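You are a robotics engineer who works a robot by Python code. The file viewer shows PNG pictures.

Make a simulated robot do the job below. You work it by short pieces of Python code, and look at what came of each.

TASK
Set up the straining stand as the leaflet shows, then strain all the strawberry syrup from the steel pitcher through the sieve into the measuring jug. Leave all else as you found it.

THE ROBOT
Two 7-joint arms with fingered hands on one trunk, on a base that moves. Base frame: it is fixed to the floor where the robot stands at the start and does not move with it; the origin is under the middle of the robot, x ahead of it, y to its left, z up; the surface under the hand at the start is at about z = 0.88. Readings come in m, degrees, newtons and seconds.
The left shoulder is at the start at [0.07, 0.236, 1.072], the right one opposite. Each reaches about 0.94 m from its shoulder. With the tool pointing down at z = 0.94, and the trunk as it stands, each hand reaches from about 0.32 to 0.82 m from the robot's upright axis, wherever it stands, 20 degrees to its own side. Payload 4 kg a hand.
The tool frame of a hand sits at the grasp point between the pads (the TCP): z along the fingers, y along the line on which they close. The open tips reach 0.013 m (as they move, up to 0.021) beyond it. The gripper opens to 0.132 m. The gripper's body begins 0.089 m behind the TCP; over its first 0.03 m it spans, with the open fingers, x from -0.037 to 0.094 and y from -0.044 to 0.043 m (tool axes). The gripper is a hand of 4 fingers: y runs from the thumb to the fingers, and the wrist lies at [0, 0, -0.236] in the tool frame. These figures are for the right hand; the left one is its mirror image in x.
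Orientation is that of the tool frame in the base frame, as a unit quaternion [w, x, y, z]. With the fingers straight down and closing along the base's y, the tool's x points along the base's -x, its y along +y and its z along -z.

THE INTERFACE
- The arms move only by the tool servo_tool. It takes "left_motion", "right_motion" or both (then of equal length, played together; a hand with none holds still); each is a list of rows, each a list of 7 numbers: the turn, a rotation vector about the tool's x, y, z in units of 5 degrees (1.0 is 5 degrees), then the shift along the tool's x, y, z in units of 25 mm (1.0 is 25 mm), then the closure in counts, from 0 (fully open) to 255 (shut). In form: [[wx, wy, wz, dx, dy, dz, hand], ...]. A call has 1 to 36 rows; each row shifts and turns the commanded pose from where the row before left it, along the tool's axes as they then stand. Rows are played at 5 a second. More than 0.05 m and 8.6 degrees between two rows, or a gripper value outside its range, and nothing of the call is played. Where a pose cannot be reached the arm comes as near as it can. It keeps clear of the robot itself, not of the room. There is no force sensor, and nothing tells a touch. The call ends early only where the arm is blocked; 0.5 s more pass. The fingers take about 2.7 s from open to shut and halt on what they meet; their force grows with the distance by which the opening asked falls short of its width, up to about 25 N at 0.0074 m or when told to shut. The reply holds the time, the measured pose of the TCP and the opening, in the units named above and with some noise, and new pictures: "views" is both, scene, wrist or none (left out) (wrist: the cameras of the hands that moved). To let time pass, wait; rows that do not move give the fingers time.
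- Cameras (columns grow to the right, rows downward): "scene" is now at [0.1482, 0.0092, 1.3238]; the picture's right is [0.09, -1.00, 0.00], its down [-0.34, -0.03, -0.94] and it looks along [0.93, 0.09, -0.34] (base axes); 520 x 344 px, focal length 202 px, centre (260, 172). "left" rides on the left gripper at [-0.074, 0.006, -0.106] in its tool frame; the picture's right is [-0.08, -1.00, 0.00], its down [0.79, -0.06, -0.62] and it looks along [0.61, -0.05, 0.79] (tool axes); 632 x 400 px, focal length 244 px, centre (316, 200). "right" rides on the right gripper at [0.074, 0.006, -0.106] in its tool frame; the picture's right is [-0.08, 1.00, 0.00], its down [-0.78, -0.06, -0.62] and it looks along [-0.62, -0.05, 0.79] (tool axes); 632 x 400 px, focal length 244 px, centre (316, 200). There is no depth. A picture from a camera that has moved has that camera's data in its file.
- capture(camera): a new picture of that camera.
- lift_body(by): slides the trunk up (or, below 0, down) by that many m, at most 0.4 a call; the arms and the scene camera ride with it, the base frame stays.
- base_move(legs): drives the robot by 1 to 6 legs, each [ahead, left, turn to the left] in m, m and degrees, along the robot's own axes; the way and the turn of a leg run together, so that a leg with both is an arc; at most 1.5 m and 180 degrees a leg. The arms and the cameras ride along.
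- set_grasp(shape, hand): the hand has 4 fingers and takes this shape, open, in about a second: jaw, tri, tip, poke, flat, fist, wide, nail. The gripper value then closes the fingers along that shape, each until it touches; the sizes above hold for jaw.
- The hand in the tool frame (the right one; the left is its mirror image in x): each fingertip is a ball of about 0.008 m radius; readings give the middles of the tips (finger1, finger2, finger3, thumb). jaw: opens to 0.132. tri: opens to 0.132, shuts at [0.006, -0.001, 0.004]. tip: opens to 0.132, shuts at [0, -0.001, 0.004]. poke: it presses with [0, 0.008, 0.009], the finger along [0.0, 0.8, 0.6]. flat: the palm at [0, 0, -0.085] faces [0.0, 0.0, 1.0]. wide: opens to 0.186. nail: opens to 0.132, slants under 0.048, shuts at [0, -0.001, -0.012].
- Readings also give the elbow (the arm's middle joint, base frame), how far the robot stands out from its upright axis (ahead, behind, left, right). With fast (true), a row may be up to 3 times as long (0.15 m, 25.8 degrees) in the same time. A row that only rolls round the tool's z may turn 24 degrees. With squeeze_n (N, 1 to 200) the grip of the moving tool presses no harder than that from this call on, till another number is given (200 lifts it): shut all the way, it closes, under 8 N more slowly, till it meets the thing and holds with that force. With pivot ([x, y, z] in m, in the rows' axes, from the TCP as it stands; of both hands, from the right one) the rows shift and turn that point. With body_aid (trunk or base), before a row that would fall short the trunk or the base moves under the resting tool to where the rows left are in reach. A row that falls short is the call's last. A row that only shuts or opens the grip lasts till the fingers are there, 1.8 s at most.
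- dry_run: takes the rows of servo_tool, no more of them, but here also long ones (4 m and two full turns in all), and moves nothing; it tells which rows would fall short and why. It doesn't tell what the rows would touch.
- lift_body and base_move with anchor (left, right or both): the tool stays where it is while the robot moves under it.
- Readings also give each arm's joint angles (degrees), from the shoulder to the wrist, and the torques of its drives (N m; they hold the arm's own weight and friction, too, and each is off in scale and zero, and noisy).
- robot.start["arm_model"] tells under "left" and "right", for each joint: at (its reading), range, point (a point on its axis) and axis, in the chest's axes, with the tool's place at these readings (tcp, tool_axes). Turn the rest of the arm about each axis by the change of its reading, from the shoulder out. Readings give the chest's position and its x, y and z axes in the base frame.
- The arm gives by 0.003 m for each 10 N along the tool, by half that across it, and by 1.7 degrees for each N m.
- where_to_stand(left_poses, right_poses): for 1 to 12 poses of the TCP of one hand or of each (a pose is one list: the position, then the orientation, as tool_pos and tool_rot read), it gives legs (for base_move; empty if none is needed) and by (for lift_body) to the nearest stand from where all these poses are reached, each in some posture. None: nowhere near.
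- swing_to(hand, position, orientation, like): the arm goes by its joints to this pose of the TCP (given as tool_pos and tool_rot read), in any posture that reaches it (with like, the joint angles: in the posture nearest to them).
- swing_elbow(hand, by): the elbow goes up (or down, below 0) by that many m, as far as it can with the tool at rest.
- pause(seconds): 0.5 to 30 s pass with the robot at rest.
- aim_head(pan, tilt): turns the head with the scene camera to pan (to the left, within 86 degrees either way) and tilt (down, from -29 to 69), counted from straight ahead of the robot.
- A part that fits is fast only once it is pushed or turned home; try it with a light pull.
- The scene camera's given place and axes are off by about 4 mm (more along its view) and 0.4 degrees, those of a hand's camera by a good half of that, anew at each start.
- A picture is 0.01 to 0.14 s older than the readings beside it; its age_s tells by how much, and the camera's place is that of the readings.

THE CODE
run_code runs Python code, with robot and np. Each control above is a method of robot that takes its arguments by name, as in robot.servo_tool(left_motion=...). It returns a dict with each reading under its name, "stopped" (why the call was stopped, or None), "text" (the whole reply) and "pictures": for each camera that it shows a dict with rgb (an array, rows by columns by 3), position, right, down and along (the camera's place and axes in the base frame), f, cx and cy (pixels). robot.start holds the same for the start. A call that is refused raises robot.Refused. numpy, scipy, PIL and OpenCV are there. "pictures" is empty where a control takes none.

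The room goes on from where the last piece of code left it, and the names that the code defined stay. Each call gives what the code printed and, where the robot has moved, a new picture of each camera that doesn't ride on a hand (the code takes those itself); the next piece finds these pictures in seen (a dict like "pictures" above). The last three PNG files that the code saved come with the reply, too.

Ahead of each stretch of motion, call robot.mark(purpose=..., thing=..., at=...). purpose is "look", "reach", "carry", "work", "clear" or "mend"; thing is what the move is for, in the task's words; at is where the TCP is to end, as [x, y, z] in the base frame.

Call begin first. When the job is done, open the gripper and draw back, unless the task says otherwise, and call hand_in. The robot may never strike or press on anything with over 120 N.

Request:
begin()

```text
The code runs in /workdir/runs/start0.
time: 0.0
left_tool_pos: [0.4949, 0.2617, 1.1173]
left_tool_rot: [-0.001, 0.0, 1.0, 0.0]
left_opening: 0.1318
left_shape: jaw
left_fingertips: [[-0.0233, 0.0742, 0.0052], [-0.0003, 0.0744, 0.0049], [0.0233, 0.0742, 0.0043], [0.0, -0.0766, 0.0033]]
left_joint angles: [161.1, 20.7, -145.1, 88.3, -83.8, 62.4, -142.8]
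left_joint torques: [13.48, -3.53, 4.56, -6.73, 0.06, 0.02, 0.2]
left_elbow: [0.2021, 0.3414, 1.3779]
right_tool_pos: [0.561, -0.1908, 1.0857]
right_tool_rot: [-0.001, 0.0, 1.0, 0.0]
right_opening: 0.1319
right_shape: jaw
right_fingertips: [[0.0229, 0.0734, 0.0053], [0.0002, 0.0737, 0.0046], [-0.0232, 0.0746, 0.0048], [0.0001, -0.0757, 0.0036]]
right_joint angles: [147.6, 12.3, -137.8, 75.0, -83.7, 60.2, 40.9]
right_joint torques: [19.01, 0.26, 4.14, -9.05, 0.09, 0.07, 0.06]
right_elbow: [0.2739, -0.2903, 1.351]
trunk travel left (down, up): [-0.552, 0.388]
robot x, y, heading: [-0.0018, -0.0017, 0.1]
stands out: [0.616, 0.288, 0.423, 0.37]
chest position: [0.0032, 0.0005, 1.0715]
chest axes: [[1.0, 0.0, -0.0033], [0.0, 1.0, -0.0003], [0.0033, 0.0003, 1.0]]
head pan, tilt: [5.4, 20.0]
at 0 s; pictures: scene
```

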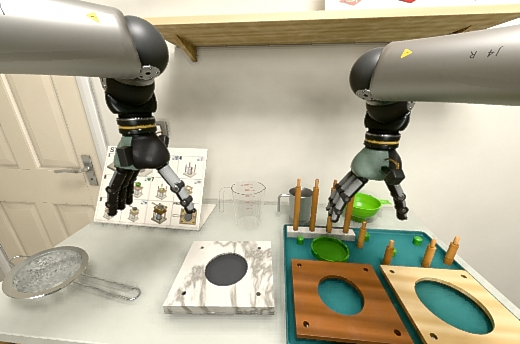

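```python
import cv2, json
from PIL import Image
print(robot.start.keys())
print(robot.start['arm_model'])
def save(p,name,scale=2,crop=None):
    im=p['rgb']
    if crop: im=im[crop[1]:crop[3],crop[0]:crop[2]]
    im=cv2.resize(im,None,fx=scale,fy=scale,interpolation=cv2.INTER_CUBIC)
    Image.fromarray(im).save(name)
P={}
for c in ['scene','left','right']:
    r=robot.capture(camera=c)
    p=r['pictures'][c]
    P[c+'0']=p
    print({k:v for k,v in p.items() if k!='rgb'})
    save(p,c+'.png',3 if c=='scene' else 2)
```

```text
dict_keys(['stopped', 'text', 'time', 'left_tool_pos', 'left_tool_rot', 'left_opening', 'left_shape', 'left_fingertips', 'left_joint angles', 'left_joint torques', 'left_elbow', 'right_tool_pos', 'right_tool_rot', 'right_opening', 'right_shape', 'right_fingertips', 'right_joint angles', 'right_joint torques', 'right_elbow', 'trunk travel left (down, up)', 'robot x, y, heading', 'stands out', 'chest position', 'chest axes', 'head pan, tilt', 'pictures', 'arm_model'])
{'left': {'at': [161.1, 20.66, -145.14, 88.3, -83.75, 62.42, -142.78], 'range': [[-66.0, 170.0], [-23.0, 147.0], [-147.0, 147.0], [2.0, 144.0], [-84.0, 84.0], [-115.0, 115.0], [-172.0, 172.0]], 'point': [[0.0665, 0.1619, 0.0005], [0.0665, 0.2352, 0.0006], [0.0977, 0.2719, 0.0929], [0.1972, 0.3409, 0.3062], [0.444, 0.2056, 0.3212], [0.4863, 0.261, 0.2851], [0.4866, 0.261, 0.2301]], 'axis': [[0.0, -1.0, -0.0003], [-0.9471, -0.0001, 0.3208], [-0.3002, -0.3526, -0.8863], [0.4485, 0.7679, -0.4574], [-0.275, -0.3684, -0.8881], [-0.7966, 0.6046, -0.0041], [-0.0055, -0.0005, 1.0]], 'slides': [False, False, False, False, False, False, False], 'tcp': [0.4876, 0.2611, 0.0488], 'tool_axes': [[-1.0, -0.0004, -0.0055], [-0.0004, 1.0, 0.0005], [0.0055, 0.0005, -1.0]]}, 'right': {'at': [147.62, 12.3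, -137.78, 75.01, -83.72, 60.17, 40.93], 'range': [[-66.0, 170.0], [-23.0, 147.0], [-147.0, 147.0], [2.0, 144.0], [-84.0, 84.0], [-115.0, 115.0], [-172.0, 172.0]], 'point': [[0.0665, -0.1626, 0.0004], [0.0665, -0.2358, 0.0004], [0.1207, -0.2581, 0.0866], [0.2693, -0.2893, 0.2791], [0.5074, -0.1389, 0.2924], [0.5522, -0.1903, 0.2536], [0.5525, -0.1903, 0.1986]], 'axis': [[0.0, -1.0, -0.0003], [0.8463, 0.0002, -0.5327], [0.5205, -0.2133, 0.8268], [-0.4847, 0.7234, 0.4917], [0.3209, -0.3759, 0.8693], [0.7558, 0.6548, 0.0041], [0.0055, 0.0, -1.0]], 'slides': [False, False, False, False, False, False, False], 'tcp': [0.5535, -0.1903, 0.0172], 'tool_axes': [[-1.0, 0.0005, -0.0055], [0.0005, 1.0, 0.0], [0.0055, 0.0, -1.0]]}}
{'position': array([0.1482, 0.0092, 1.3238]), 'right': array([ 0.0936, -0.9956,  0.    ]), 'down': array([-0.3429, -0.0323, -0.9388]), 'along': array([ 0.9347,  0.0879, -0.3444]), 'f': 202.0, 'cx': 260.0, 'cy': 172.0, 'age_s': 0.036}
{'position': array([0.5675, 0.2687, 1.2223]), 'right': array([ 0.0775, -0.997 ,  0.0012]), 'down': array([-0.7841, -0.0602,  0.6177]), 'along': array([-0.6157, -0.0488, -0.7864]), 'f': 244.4, 'cx': 316.0, 'cy': 200.0, 'age_s': 0.023}
{'position': array([ 0.4865, -0.1852,  1.1916]), 'right': array([ 7.870e-02,  9.969e-01, -5.000e-04]), 'down': array([ 0.7854, -0.0616,  0.6158]), 'along': array([ 0.6139, -0.0489, -0.7879]), 'f': 244.4, 'cx': 316.0, 'cy': 200.0, 'age_s': 0.04}
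at 0 s; pictures: scene.png, left.png, right.png
```

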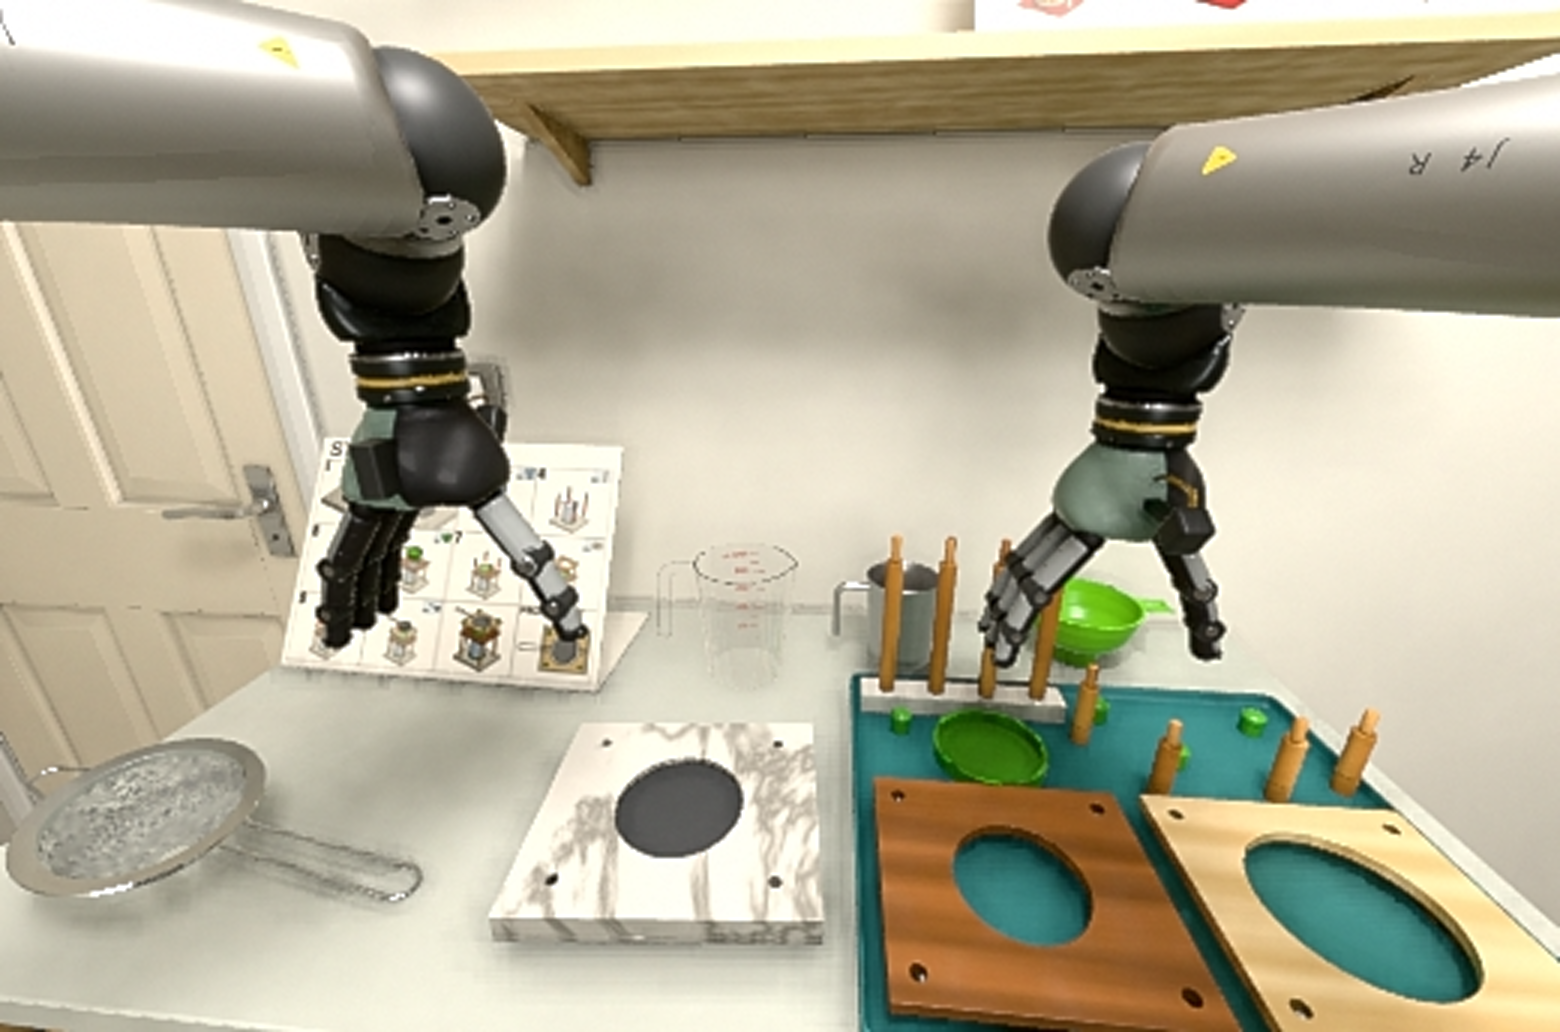

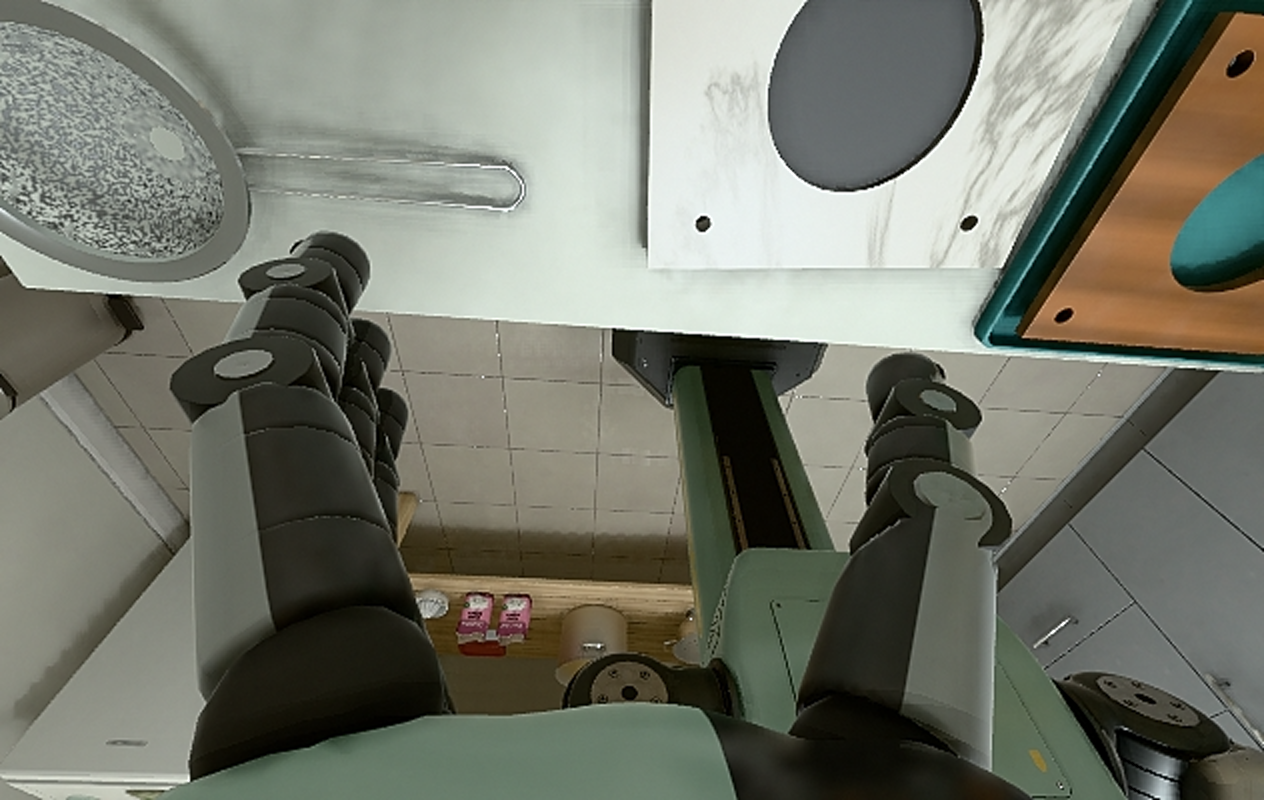

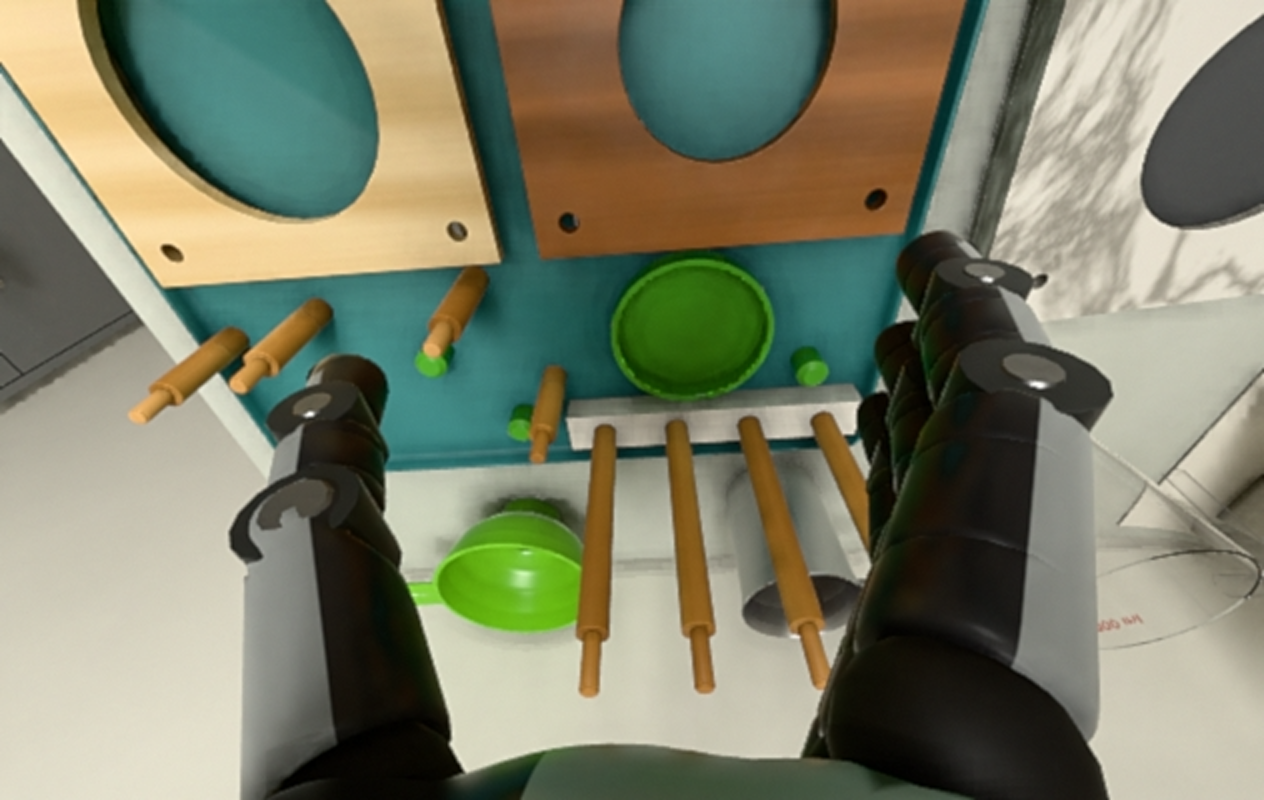

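```python
from scipy.spatial.transform import Rotation as Rot, Slerp
np.set_printoptions(precision=4,suppress=True,linewidth=160)
def ray(p,u,v):
    d=np.array(p['along'])+np.array(p['right'])*(u-p['cx'])/p['f']+np.array(p['down'])*(v-p['cy'])/p['f']
    return np.array(p['position']),d/np.linalg.norm(d)
def onz(p,u,v,z):
    o,d=ray(p,u,v); return o+d*(z-o[2])/d[2]
def proj(p,X):
    d=np.array(X)-np.array(p['position'])
    z=d@np.array(p['along'])
    return np.stack([p['cx']+p['f']*(d@np.array(p['right']))/z,p['cy']+p['f']*(d@np.array(p['down']))/z],-1)
def tri(obs):
    A=np.zeros((3,3));b=np.zeros(3)
    for p,u,v in obs:
        o,d=ray(p,u,v);M=np.eye(3)-np.outer(d,d);A+=M;b+=M@o
    X=np.linalg.solve(A,b)
    return X,[np.round(proj(p,X)-[u,v],1) for p,u,v in obs]
def q2R(q): return Rot.from_quat([q[1],q[2],q[3],q[0]]).as_matrix()
def R2q(R):
    q=Rot.from_matrix(R).as_quat(); return [float(q[3]),float(q[0]),float(q[1]),float(q[2])]
S,L,Rr=P['scene0'],P['left0'],P['right0']
def s3(u,v): return (S,(u+.5)/3-.5,(v+.5)/3-.5)
def l2(u,v): return (L,(u+.5)/2-.5,(v+.5)/2-.5)
def r2(u,v): return (Rr,(u+.5)/2-.5,(v+.5)/2-.5)
print('base hole NL',tri([s3(551,879),l2(703,224)]))
print('base hole NR',tri([s3(775,882),l2(968,223)]))
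print('base hole FR',tri([s3(778,744),r2(1040,280)]))
print('dark NL',tri([s3(919,972),l2(1064,316)]))
print('dark FL',tri([s3(898,795),l2(1240,64),r2(876,199)]))
print('dark FR',tri([s3(1097,808),r2(569,222)]))
print('light FL',tri([s3(1175,814),r2(457,231)]))
print('light FR',tri([s3(1392,829),r2(171,253)]))
print('post tips',tri([s3(951,539),r2(822,682)]),tri([s3(1005,541),r2(705,688)]))
print('short tips',tri([s3(1093,666),r2(539,457)]),tri([s3(1175,722),r2(433,349)]),tri([s3(1301,719),r2(240,384)]),tri([s3(1373,712),r2(139,414)]))
for n,uv in dict(leafBL=(283,664),leafBR=(597,689),jug=(745,675),pitcher=(900,660),funnel=(1085,655),sieveh=(420,880)).items():
    print(n,onz(*s3(*uv),0.88))
save(S,'a.png',8,(85,135,225,240))
```

```text
base hole NL (array([0.4674, 0.215 , 0.9073]), [array([-0.2,  0.1]), array([ 0.3, -0.2])])
base hole NR (array([0.481 , 0.0456, 0.9066]), [array([-0.3,  0.2]), array([ 0.7, -0.2])])
base hole FR (array([0.6347, 0.0581, 0.9041]), [array([-0.1, -0.2]), array([-0.3, -0.3])])
dark NL (array([ 0.4234, -0.0545,  0.9094]), [array([-0.3,  0.4]), array([ 0.8, -0.1])])
dark FL (array([ 0.5746, -0.0555,  0.9079]), [array([0.3, 0.1]), array([ 1.8, -2. ]), array([ 1.1, -1.5])])
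dark FR (array([ 0.5768, -0.2272,  0.9064]), [array([0.9, 0.4]), array([1.8, 0.8])])
light FL (array([ 0.5766, -0.292 ,  0.9067]), [array([1.4, 0.3]), array([2.6, 0.7])])
light FR (array([ 0.5727, -0.458 ,  0.9135]), [array([ 1.6, -0.5]), array([ 3.7, -0.6])])
post tips (array([ 0.7491, -0.1127,  1.0859]), [array([ 0. , -0.6]), array([-0.4, -2.1])]) (array([ 0.756 , -0.1696,  1.0836]), [array([ 0. , -0.7]), array([-0.2, -2.6])])
short tips (array([ 0.7055, -0.2614,  0.9657]), [array([0.7, 0.4]), array([1.4, 0.8])]) (array([ 0.6163, -0.298 ,  0.9713]), [array([1.5, 0.2]), array([3.3, 0.5])]) (array([ 0.6236, -0.4037,  0.9788]), [array([ 1.3, -0.5]), array([ 3.6, -1. ])]) (array([ 0.6374, -0.4705,  0.9805]), [array([ 0.9, -0.6]), array([ 2.8, -1.3])])
leafBL [0.7491 0.706  0.88  ]
leafBR [0.7359 0.286  0.88  ]
jug [0.7807 0.1136 0.88  ]
pitcher [ 0.8321 -0.0812  0.88  ]
funnel [ 0.8666 -0.3239  0.88  ]
sieveh [0.4779 0.333  0.88  ]
at 0 s; pictures: a.png
```

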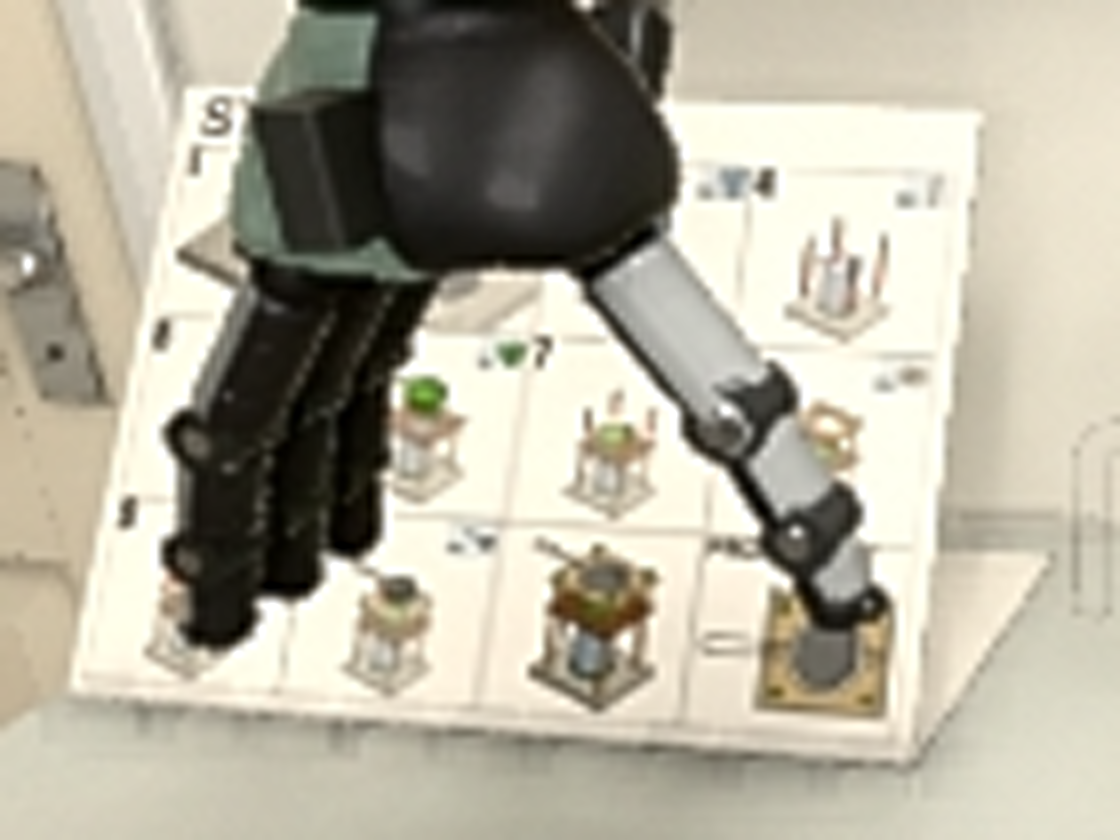

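```python
AM=robot.start['arm_model']
ST=dict(robot.start)
def fk(hand,q,full=False):
    m=AM[hand]; R=np.eye(3); t=np.zeros(3); pts=[];axs=[]
    for i in range(7):
        a=np.array(m['axis'][i]);a=a/np.linalg.norm(a);p=np.array(m['point'][i])
        pts.append(R@p+t);axs.append(R@a)
        Ri=Rot.from_rotvec(a*np.radians(q[i]-m['at'][i])).as_matrix()
        t=R@(p-Ri@p)+t; R=R@Ri
    pos=R@np.array(m['tcp'])+t; Rt=R@np.array(m['tool_axes']).T
    return (pos,Rt,np.array(pts),np.array(axs)) if full else (pos,Rt)
from scipy.optimize import least_squares
def ik(hand,pos,R,chest,q0,yaw=0,w=0.002):
    Rc=Rot.from_euler('z',yaw,degrees=True).as_matrix()
    pos=Rc.T@(np.array(pos)-np.array(chest)); R=Rc.T@R
    rg=np.array(AM[hand]['range']); q0=np.clip(q0,rg[:,0]+.01,rg[:,1]-.01)
    def f(q):
        p,Rt=fk(hand,q)
        return np.r_[(p-pos)*100,Rot.from_matrix(R.T@Rt).as_rotvec()*30,w*(q-q0)]
    s=least_squares(f,q0,bounds=(rg[:,0],rg[:,1]))
    p,Rt=fk(hand,s.x)
    return s.x,np.linalg.norm(p-pos),np.degrees(np.linalg.norm(Rot.from_matrix(R.T@Rt).as_rotvec()))
def unit(v): v=np.array(v,float); return v/np.linalg.norm(v)
def Rzy(z,y):
    z=unit(z); y=np.array(y,float); y=unit(y-z*(y@z)); return np.c_[np.cross(y,z),y,z]
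def Rzx(z,x):
    z=unit(z); x=np.array(x,float); x=unit(x-z*(x@z)); return np.c_[x,np.cross(z,x),z]
def RZ(a): return Rot.from_euler('z',a,degrees=True).as_matrix()
def RY(a): return Rot.from_euler('y',a,degrees=True).as_matrix()
def RX(a): return Rot.from_euler('x',a,degrees=True).as_matrix()
def pose(h,st=None):
    st=st or ST
    return np.array(st[h+'_tool_pos']),q2R(st[h+'_tool_rot'])
def rows_from(p0,R0,poses):
    rows=[];p,R=np.array(p0),R0
    for (pn,Rn,g) in poses:
        rows.append(list(np.degrees(Rot.from_matrix(R.T@Rn).as_rotvec())/5)+list(R.T@(np.array(pn)-p)/0.025)+[float(g)])
        p,R=np.array(pn),Rn
    return [[float(x) for x in r] for r in rows]
def path(p0,R0,g0,wps,v=0.035,w=7.0,n=None,rad=0.03,ease=True):
    """wps: list of (pos,R,grip); smooth path with rounded corners; returns poses per row"""
    Ps=[np.array(p0,float)]+[np.array(x[0],float) for x in wps]; Rs=[R0]+[x[1] for x in wps]; G=[g0]+[x[2] for x in wps]
    c=[0]
    for i in range(1,len(Ps)):
        c.append(c[-1]+max(np.linalg.norm(Ps[i]-Ps[i-1])/v,np.degrees(Rot.from_matrix(Rs[i-1].T@Rs[i]).magnitude())/w,1e-3))
    c=np.array(c);T=c[-1]; Ps=np.array(Ps)
    sl=Slerp(c,Rot.from_matrix(np.array(Rs)))
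    def pos(s):
        for i in range(1,len(c)-1):
            r=min(rad/v,(c[i]-c[i-1])/2,(c[i+1]-c[i])/2)
            if r>0 and abs(s-c[i])<r:
                a=np.array([np.interp(c[i]-r,c,Ps[:,k]) for k in range(3)]);b=np.array([np.interp(c[i]+r,c,Ps[:,k]) for k in range(3)])
                t=(s-c[i]+r)/(2*r); return (1-t)**2*a+2*t*(1-t)*Ps[i]+t*t*b
        return np.array([np.interp(s,c,Ps[:,k]) for k in range(3)])
    if n is None: n=max(1,int(np.ceil(T+(1.5 if ease and T>1.2 else 0))))
    sp=np.ones(n)
    if ease and n>=4: sp[0]=0.5;sp[-1]=0.35;sp[-2]=0.75
    elif ease and n==3: sp[0]=0.8;sp[-1]=0.6
    ss=np.minimum(np.cumsum(sp)/sp.sum()*T,T)
    return [(pos(s),sl(s).as_matrix(),float(np.interp(s,c,G))) for s in ss]
GR={'left':0.0,'right':0.0}
def dry(h,wps,**k):
    p,R=pose(h); ps=path(p,R,GR[h],wps,**k)
    r=robot.dry_run(**{h+'_motion':rows_from(p,R,ps)})
    print(len(ps),'rows:',r['text']); return r
Rl=Rzy([np.cos(np.radians(8)),0,-np.sin(np.radians(8))],[0,1,0])
r=dry('left',[([0.60,0.49,1.07],Rl,0)])
print(r.keys())
print(ik('left',[0.60,0.49,1.07],Rl,ST['chest position'],ST['left_joint angles']))
```

```text
14 rows: every row is in reach
left fingertips at the last pose, as now bent (base frame): [[0.607, 0.564, 1.093], [0.604, 0.564, 1.07], [0.601, 0.564, 1.047], [0.603, 0.414, 1.07]]
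dict_keys(['stopped', 'text', 'every row is in reach', 'left fingertips at the last pose, as now bent (base frame)', 'pictures'])
(array([  89.5852,  103.0266,  -80.7791,  122.8933,  -17.7187,  -18.5408, -172.    ]), np.float64(7.039275191491821e-05), np.float64(0.02912643633208023))
at 0 s; pictures: scene
```

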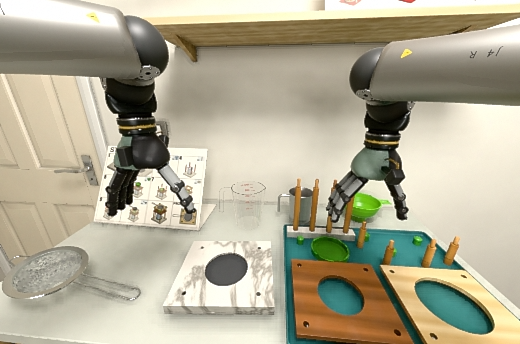

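```python
CAMT={}
for h,p in (('left',L),('right',Rr)):
    tp,tR=pose(h,robot.start)
    CAMT[h]=(tR.T@(p['position']-tp),tR.T@np.c_[p['right'],p['down'],p['along']])
print(CAMT)
def upd(r):
    global ST
    for k,v in r.items():
        if k not in('pictures',): ST[k]=v
    if r.get('stopped'): print('STOPPED:',r['stopped'])
    return r
def status(h):
    p,R=pose(h); print(h,'t=%.1f'%ST['time'],'pos',p,'z',R[:,2],'y',R[:,1],'open',ST[h+'_opening'],'q',ST[h+'_joint angles'],'elbow',ST[h+'_elbow'])
CMD={h:pose(h) for h in('left','right')}
def go(h,wps,views='none',base='meas',extra={},**k):
    p,R=pose(h) if base=='meas' else CMD[h]
    ps=path(p,R,GR[h],wps,**k)
    r=upd(robot.servo_tool(**{h+'_motion':rows_from(p,R,ps)},views=views,**extra))
    GR[h]=ps[-1][2]; CMD[h]=(ps[-1][0],ps[-1][1])
    pm,Rm=pose(h)
    print(len(ps),'rows; err',(pm-ps[-1][0])*1000,'mm',np.degrees(Rot.from_matrix(Rm@ps[-1][1].T).as_rotvec()),'deg'); status(h)
    return r
def cap(c,name=None,scale=2):
    r=upd(robot.capture(camera=c)); p=r['pictures'][c]
    if name: P[name]=p; save(p,name+'.png',scale)
    return p
al=unit([0.866,0,-0.5]); rt=unit([0.5,0,0.866]); dn=np.cross(al,rt)
Rc=np.c_[rt,dn,al]; Rl=Rc@np.linalg.inv(CAMT['left'][1]); Rl=Rot.from_matrix(Rl).as_matrix()
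cpos=np.array([0.818,0.475,1.01])-0.30*al
pl=cpos-Rl@CAMT['left'][0]
print(pl,Rl)
r=dry('left',[(pl,Rl,0)])
if r.get('every row is in reach') is not None or 'every row is in reach' in r['text']:
    robot.mark(purpose='look',thing='leaflet',at=list(map(float,pl)))
    r=go('left',[(pl,Rl,0)])
    print(r['text'])
    p=cap('left'); P['leaf']=p
    im=np.ascontiguousarray(np.rot90(p['rgb'],1))
    Image.fromarray(cv2.resize(im,None,fx=3,fy=3,interpolation=cv2.INTER_CUBIC)).save('a.png')
```

```text
{'left': (array([-0.0724,  0.007 , -0.1051]), array([[-0.0775,  0.7853,  0.6141],
       [-0.997 , -0.0602, -0.0488],
       [-0.0014, -0.6161,  0.7876]])), 'right': (array([ 0.0747,  0.0056, -0.1058]), array([[-0.0787, -0.7842, -0.6155],
       [ 0.9969, -0.0616, -0.0489],
       [ 0.0003, -0.6174,  0.7867]]))}
[0.6693 0.4825 1.0973] [[ 0.4931 -0.5408  0.6814]
 [-0.7854  0.0602  0.6161]
 [-0.3742 -0.839  -0.395 ]]
19 rows: every row is in reach
left fingertips at the last pose, as now bent (base frame): [[0.62, 0.508, 1.043], [0.632, 0.49, 1.034], [0.643, 0.472, 1.026], [0.712, 0.48, 1.161]]
19 rows; err [-1.5292 -0.3082  2.9456] mm [0.2283 0.0992 0.0103] deg
left t=5.0 pos [0.6678 0.4822 1.1002] z [ 0.6807  0.6178 -0.3937] y [-0.5422  0.0634 -0.8378] open 0.1318 q [144.7, 45.8, -133.9, 102.2, -79.0, -32.8, -27.8] elbow [0.2349, 0.4671, 1.266]
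time: 5.0
left_tool_pos: [0.6678, 0.4822, 1.1002]
left_tool_rot: [-0.539, 0.675, -0.491, 0.112]
left_opening: 0.1318
left_shape: jaw
left_fingertips: [[-0.0233, 0.0742, 0.0052], [-0.0003, 0.0744, 0.0049], [0.0233, 0.0742, 0.0043], [0.0, -0.0766, 0.0033]]
left_joint angles: [144.7, 45.8, -133.9, 102.2, -79.0, -32.8, -27.8]
left_joint torques: [15.36, -9.74, 8.28, -4.69, 0.01, -1.03, 0.26]
left_elbow: [0.2349, 0.4671, 1.266]
right_tool_pos: [0.5607, -0.1881, 1.0859]
right_tool_rot: [-0.001, 0.0, 1.0, -0.001]
right_opening: 0.1319
right_shape: jaw
right_fingertips: [[0.0229, 0.0734, 0.0053], [0.0002, 0.0737, 0.0046], [-0.0232, 0.0746, 0.0048], [0.0001, -0.0757, 0.0036]]
right_joint angles: [147.7, 12.2, -137.8, 75.0, -83.8, 60.3, 40.8]
right_joint torques: [18.7, -0.01, 4.22, -9.13, 0.09, 0.04, 0.05]
right_elbow: [0.274, -0.2859, 1.35]
left joints allow a turn about the tool's z of: [140.0, -200.0]
trunk travel left (down, up): [-0.552, 0.388]
robot x, y, heading: [-0.0018, -0.0017, 0.1]
stands out: [0.727, 0.288, 0.555, 0.369]
chest position: [0.0037, 0.001, 1.0718]
chest axes: [[1.0, 0.0, -0.0034], [0.0, 1.0, -0.0008], [0.0034, 0.0008, 1.0]]
head pan, tilt: [5.4, 20.0]
at 5 s; pictures: scene, a.png
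```

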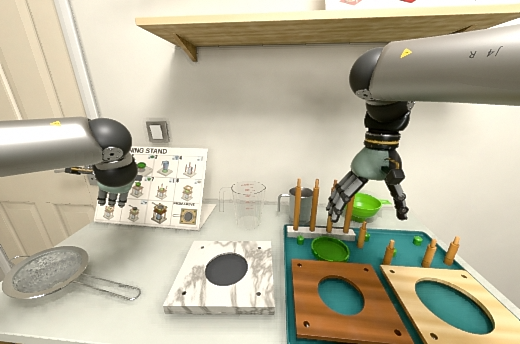

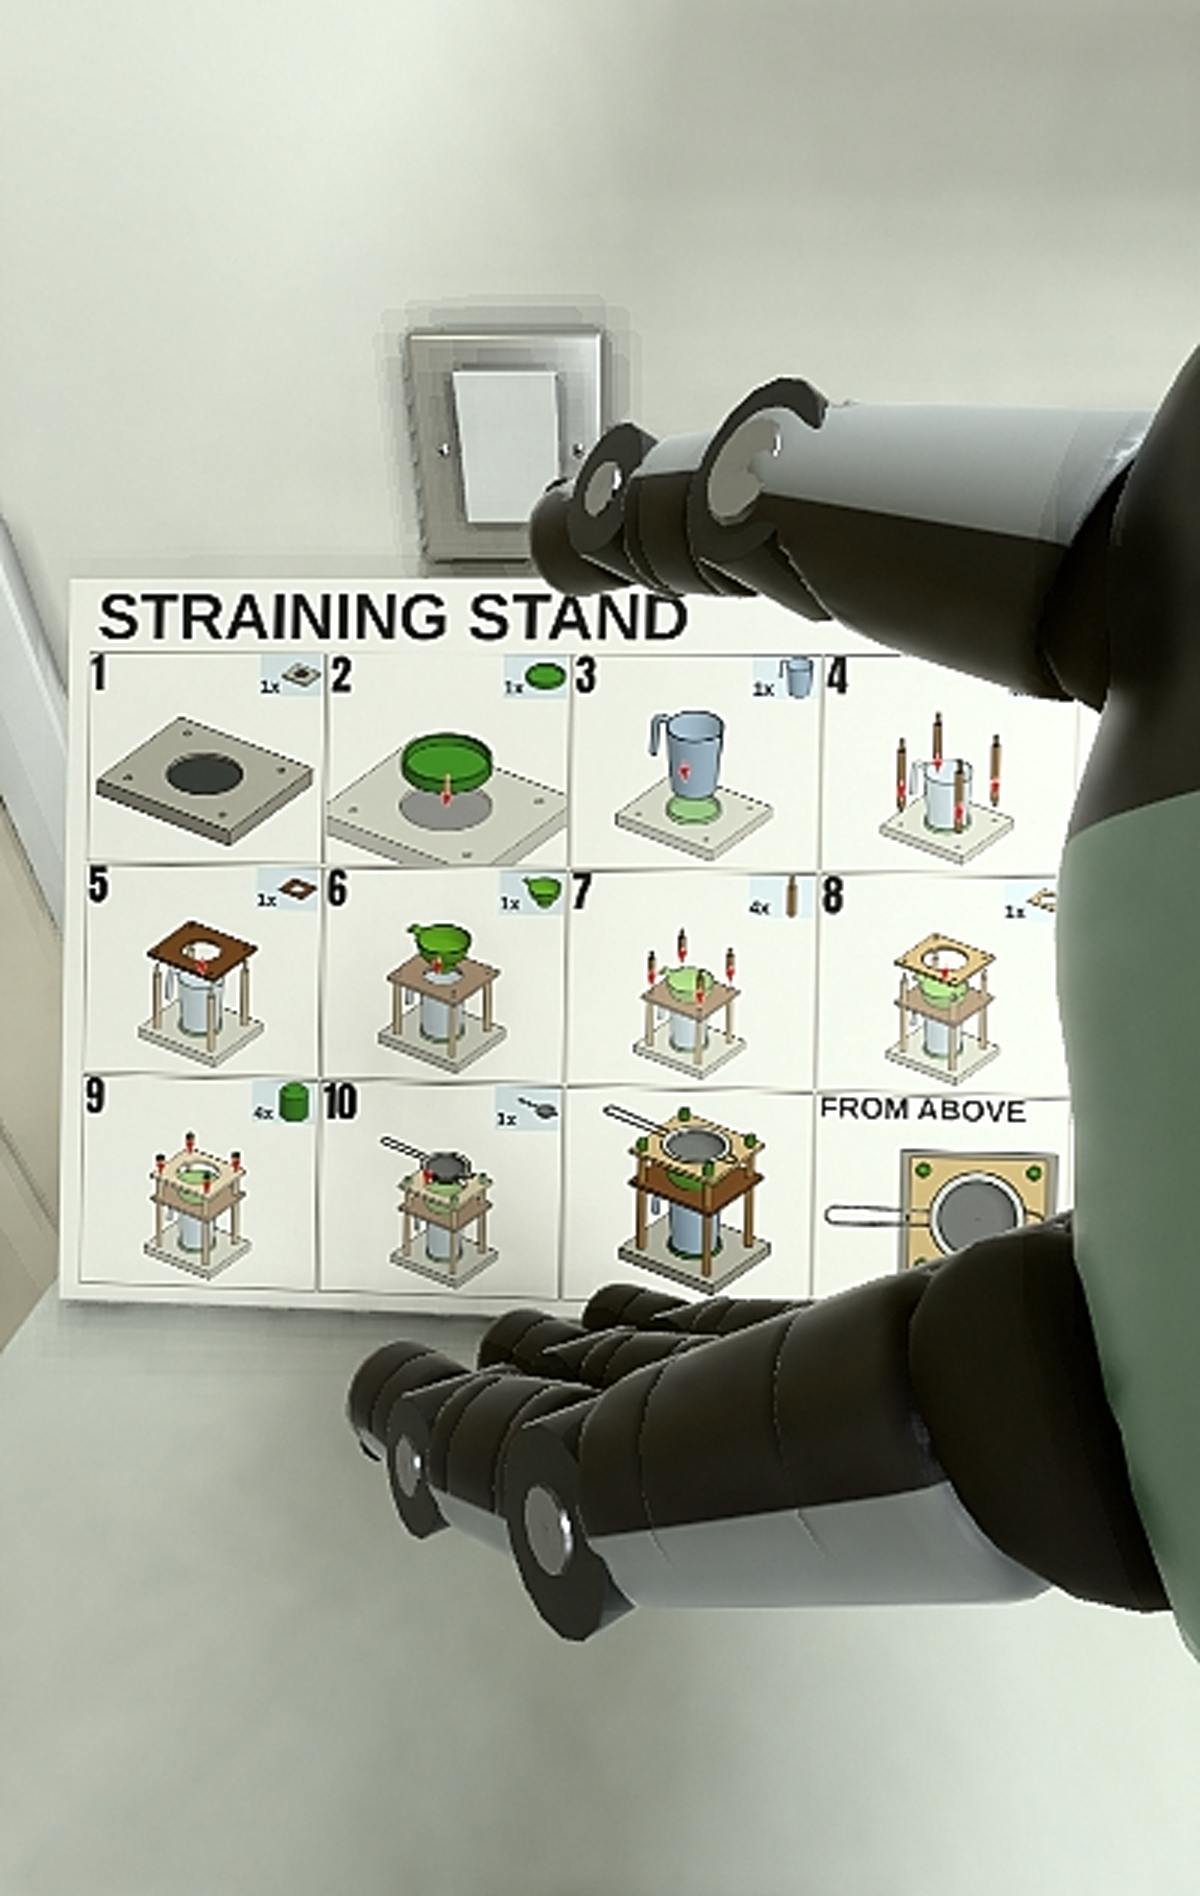

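```python
def capn(c,n=6):
    ims=[];ps=[];tp=[];rs=[];tr=[]
    for i in range(n):
        r=upd(robot.capture(camera=c));p=r['pictures'][c]
        ims.append(p['rgb'].astype(float));ps.append(p['position']);rs.append(np.c_[p['right'],p['down'],p['along']])
        tp.append([r.get('left_tool_pos',[0]*3),r.get('right_tool_pos',[0]*3)])
    q=dict(p);q['rgb']=np.mean(ims,0).round().astype(np.uint8);q['position']=np.mean(ps,0)
    M=Rot.from_matrix(np.array(rs)).mean().as_matrix();q['right'],q['down'],q['along']=M.T
    return q,np.array(ps),np.array(tp),r
p,ps,tp,r=capn('left',8)
print(ps,tp.std(0),r['text'])
im=np.ascontiguousarray(np.rot90(p['rgb'],1))
Image.fromarray(cv2.resize(im[212:362,20:365],None,fx=5,fy=5,interpolation=cv2.INTER_LANCZOS4)).save('a.png')
Image.fromarray(cv2.resize(im[355:440,100:365],None,fx=7,fy=7,interpolation=cv2.INTER_LANCZOS4)).save('b.png')
```

```text
[[0.5569 0.4759 1.1624]
 [0.5569 0.4759 1.1624]
 [0.5569 0.4759 1.1624]
 [0.5569 0.4759 1.1624]
 [0.5569 0.4759 1.1624]
 [0.5569 0.4759 1.1624]
 [0.5569 0.4759 1.1624]
 [0.5569 0.4759 1.1624]] [[0. 0. 0.]
 [0. 0. 0.]] taken
at 5 s; pictures: a.png, b.png
```

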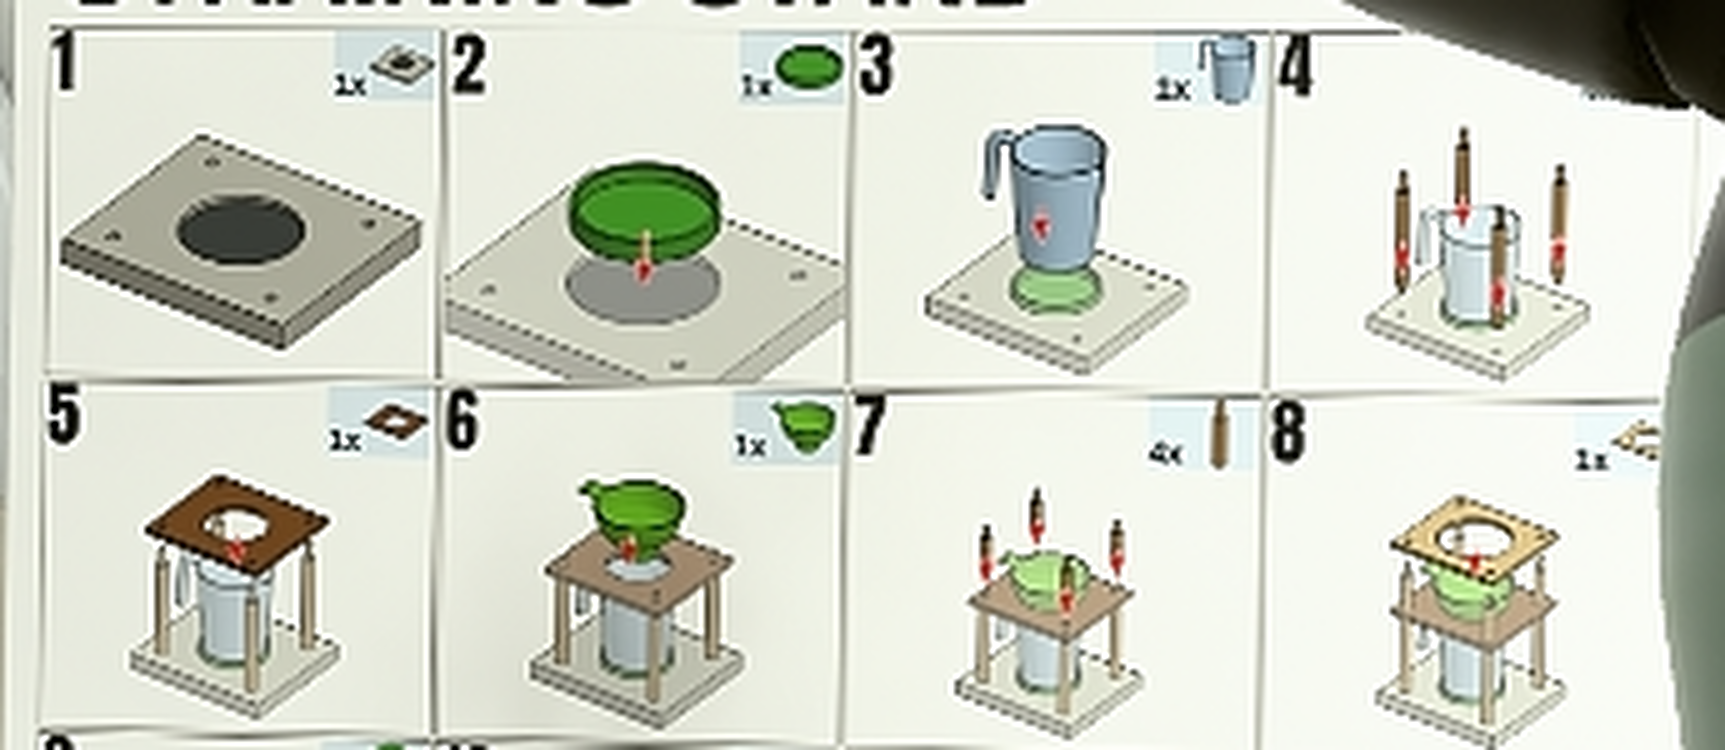

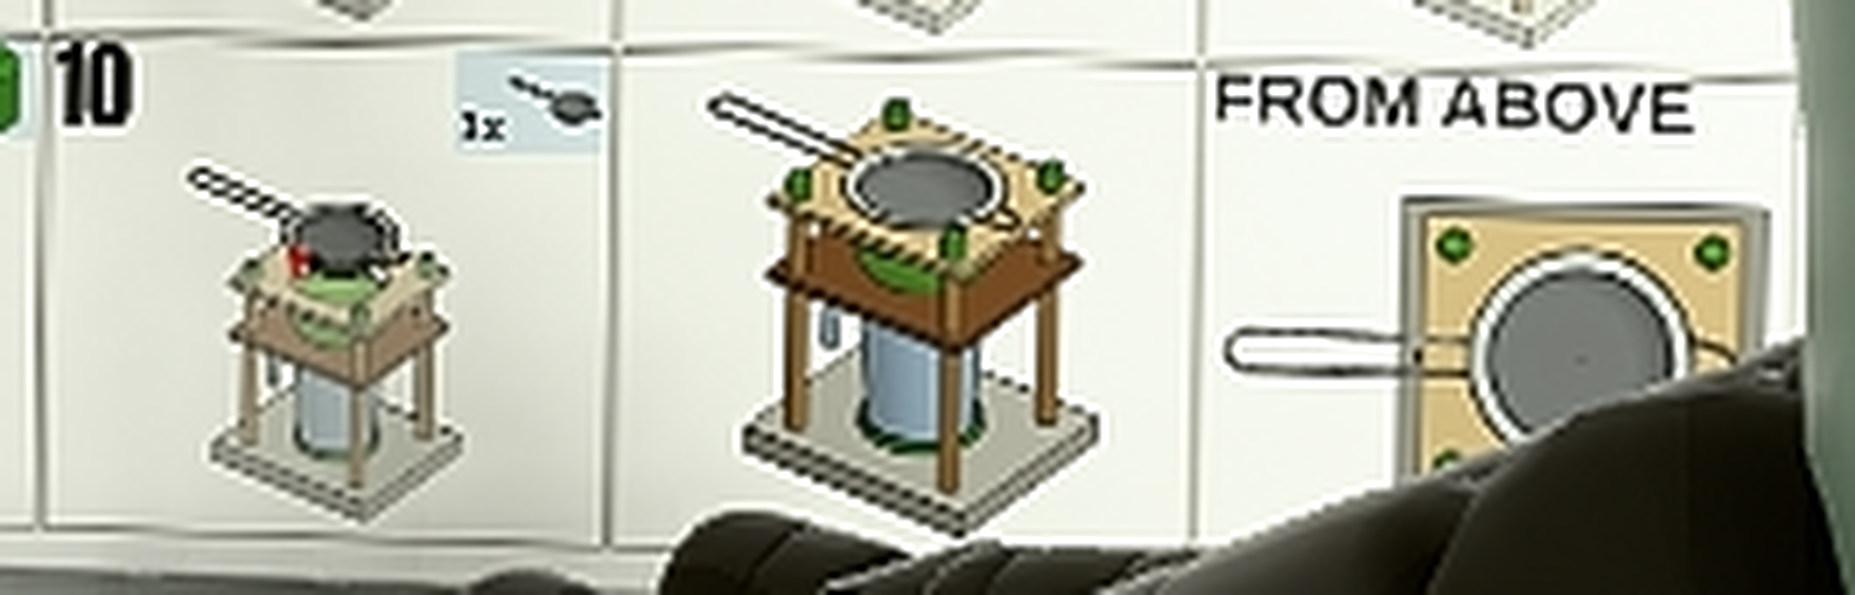

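```python
p=cap('right'); print(p['position'],Rr['position'],p['along'],Rr['along'])
g=lambda p:cv2.cvtColor(p['rgb'],cv2.COLOR_RGB2GRAY).astype(np.float32)
print(cv2.phaseCorrelate(g(Rr)[0:130,60:450],g(p)[0:130,60:450]))
s=cap('scene'); print(s['position'],S['position'],s['along'],S['along'])
print(cv2.phaseCorrelate(g(S)[230:340,150:500],g(s)[230:340,150:500]))
r=robot.dry_run(left_motion=[[0,0,0,0,0,0,0]],right_motion=[[0,0,0,0,0,0,0]]);print(r['text'])
for h in('left','right'):
    tp,tR=pose(h);print(tp+np.array(ST[h+'_fingertips'])@tR.T)
    print(fk(h,ST[h+'_joint angles'])[0]@np.array(ST['chest axes'])+ST['chest position'],tp)
pp=cap('left');tp,tR=pose('left');print(tR.T@(pp['position']-tp))
```

```text
[ 0.4869 -0.185   1.1912] [ 0.4865 -0.1852  1.1916] [ 0.6131 -0.0492 -0.7884] [ 0.6139 -0.0489 -0.7879]
((-0.24738129621638905, 0.6992350079659815), 1.0477011228490758)
[0.1484 0.0099 1.3235] [0.1482 0.0092 1.3238] [ 0.9347  0.0877 -0.3445] [ 0.9347  0.0879 -0.3444]
((0.16392201756340796, -0.014910911974332919), 0.9836958842807346)
every row is in reach
left fingertips at the last pose, as now bent (base frame): [[0.62, 0.508, 1.043], [0.632, 0.49, 1.034], [0.643, 0.472, 1.026], [0.712, 0.48, 1.161]]
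right fingertips at the last pose, as now bent (base frame): [[0.536, -0.116, 1.081], [0.559, -0.116, 1.081], [0.582, -0.116, 1.081], [0.559, -0.265, 1.082]]
[[0.6196 0.5084 1.0448]
 [0.6306 0.4902 1.036 ]
 [0.642  0.4713 1.0275]
 [0.7116 0.4794 1.1631]]
[0.664  0.4817 1.1026] [0.6678 0.4822 1.1002]
[[ 0.5378 -0.1147  1.0805]
 [ 0.5605 -0.1144  1.0812]
 [ 0.5839 -0.1135  1.0809]
 [ 0.5606 -0.2638  1.0825]]
[ 0.5567 -0.1887  1.0879] [ 0.5607 -0.1881  1.0859]
[-0.0732  0.0076 -0.1039]
at 5 s; pictures: scene
```

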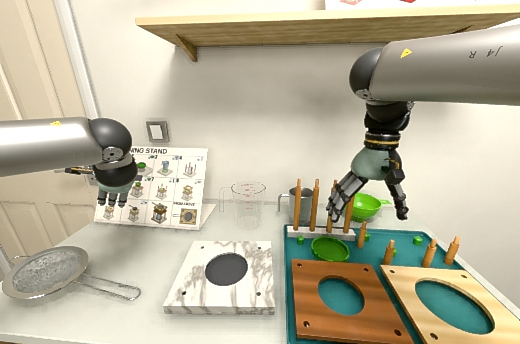

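```python
import time
P['scene1']=capn('scene',4)[0]; P['right1']=capn('right',4)[0]
robot.mark(purpose='look',thing='parts of the straining stand')
r=upd(robot.aim_head(pan=-4,tilt=38))
P['scene2']=capn('scene',6)[0]
save(P['scene2'],'a.png',3)
save(P['scene2'],'b.png',6,(230,90,500,300))
print({k:v for k,v in P['scene2'].items() if k!='rgb'})
```

```text
{'position': array([ 0.1415, -0.005 ,  1.2946]), 'right': array([-0.0704, -0.9975,  0.0011]), 'down': array([-0.6175,  0.0427, -0.7854]), 'along': array([ 0.7834, -0.056 , -0.619 ]), 'f': 202.0, 'cx': 260.0, 'cy': 172.0, 'age_s': 0.048}
at 6 s; pictures: scene, a.png, b.png
```

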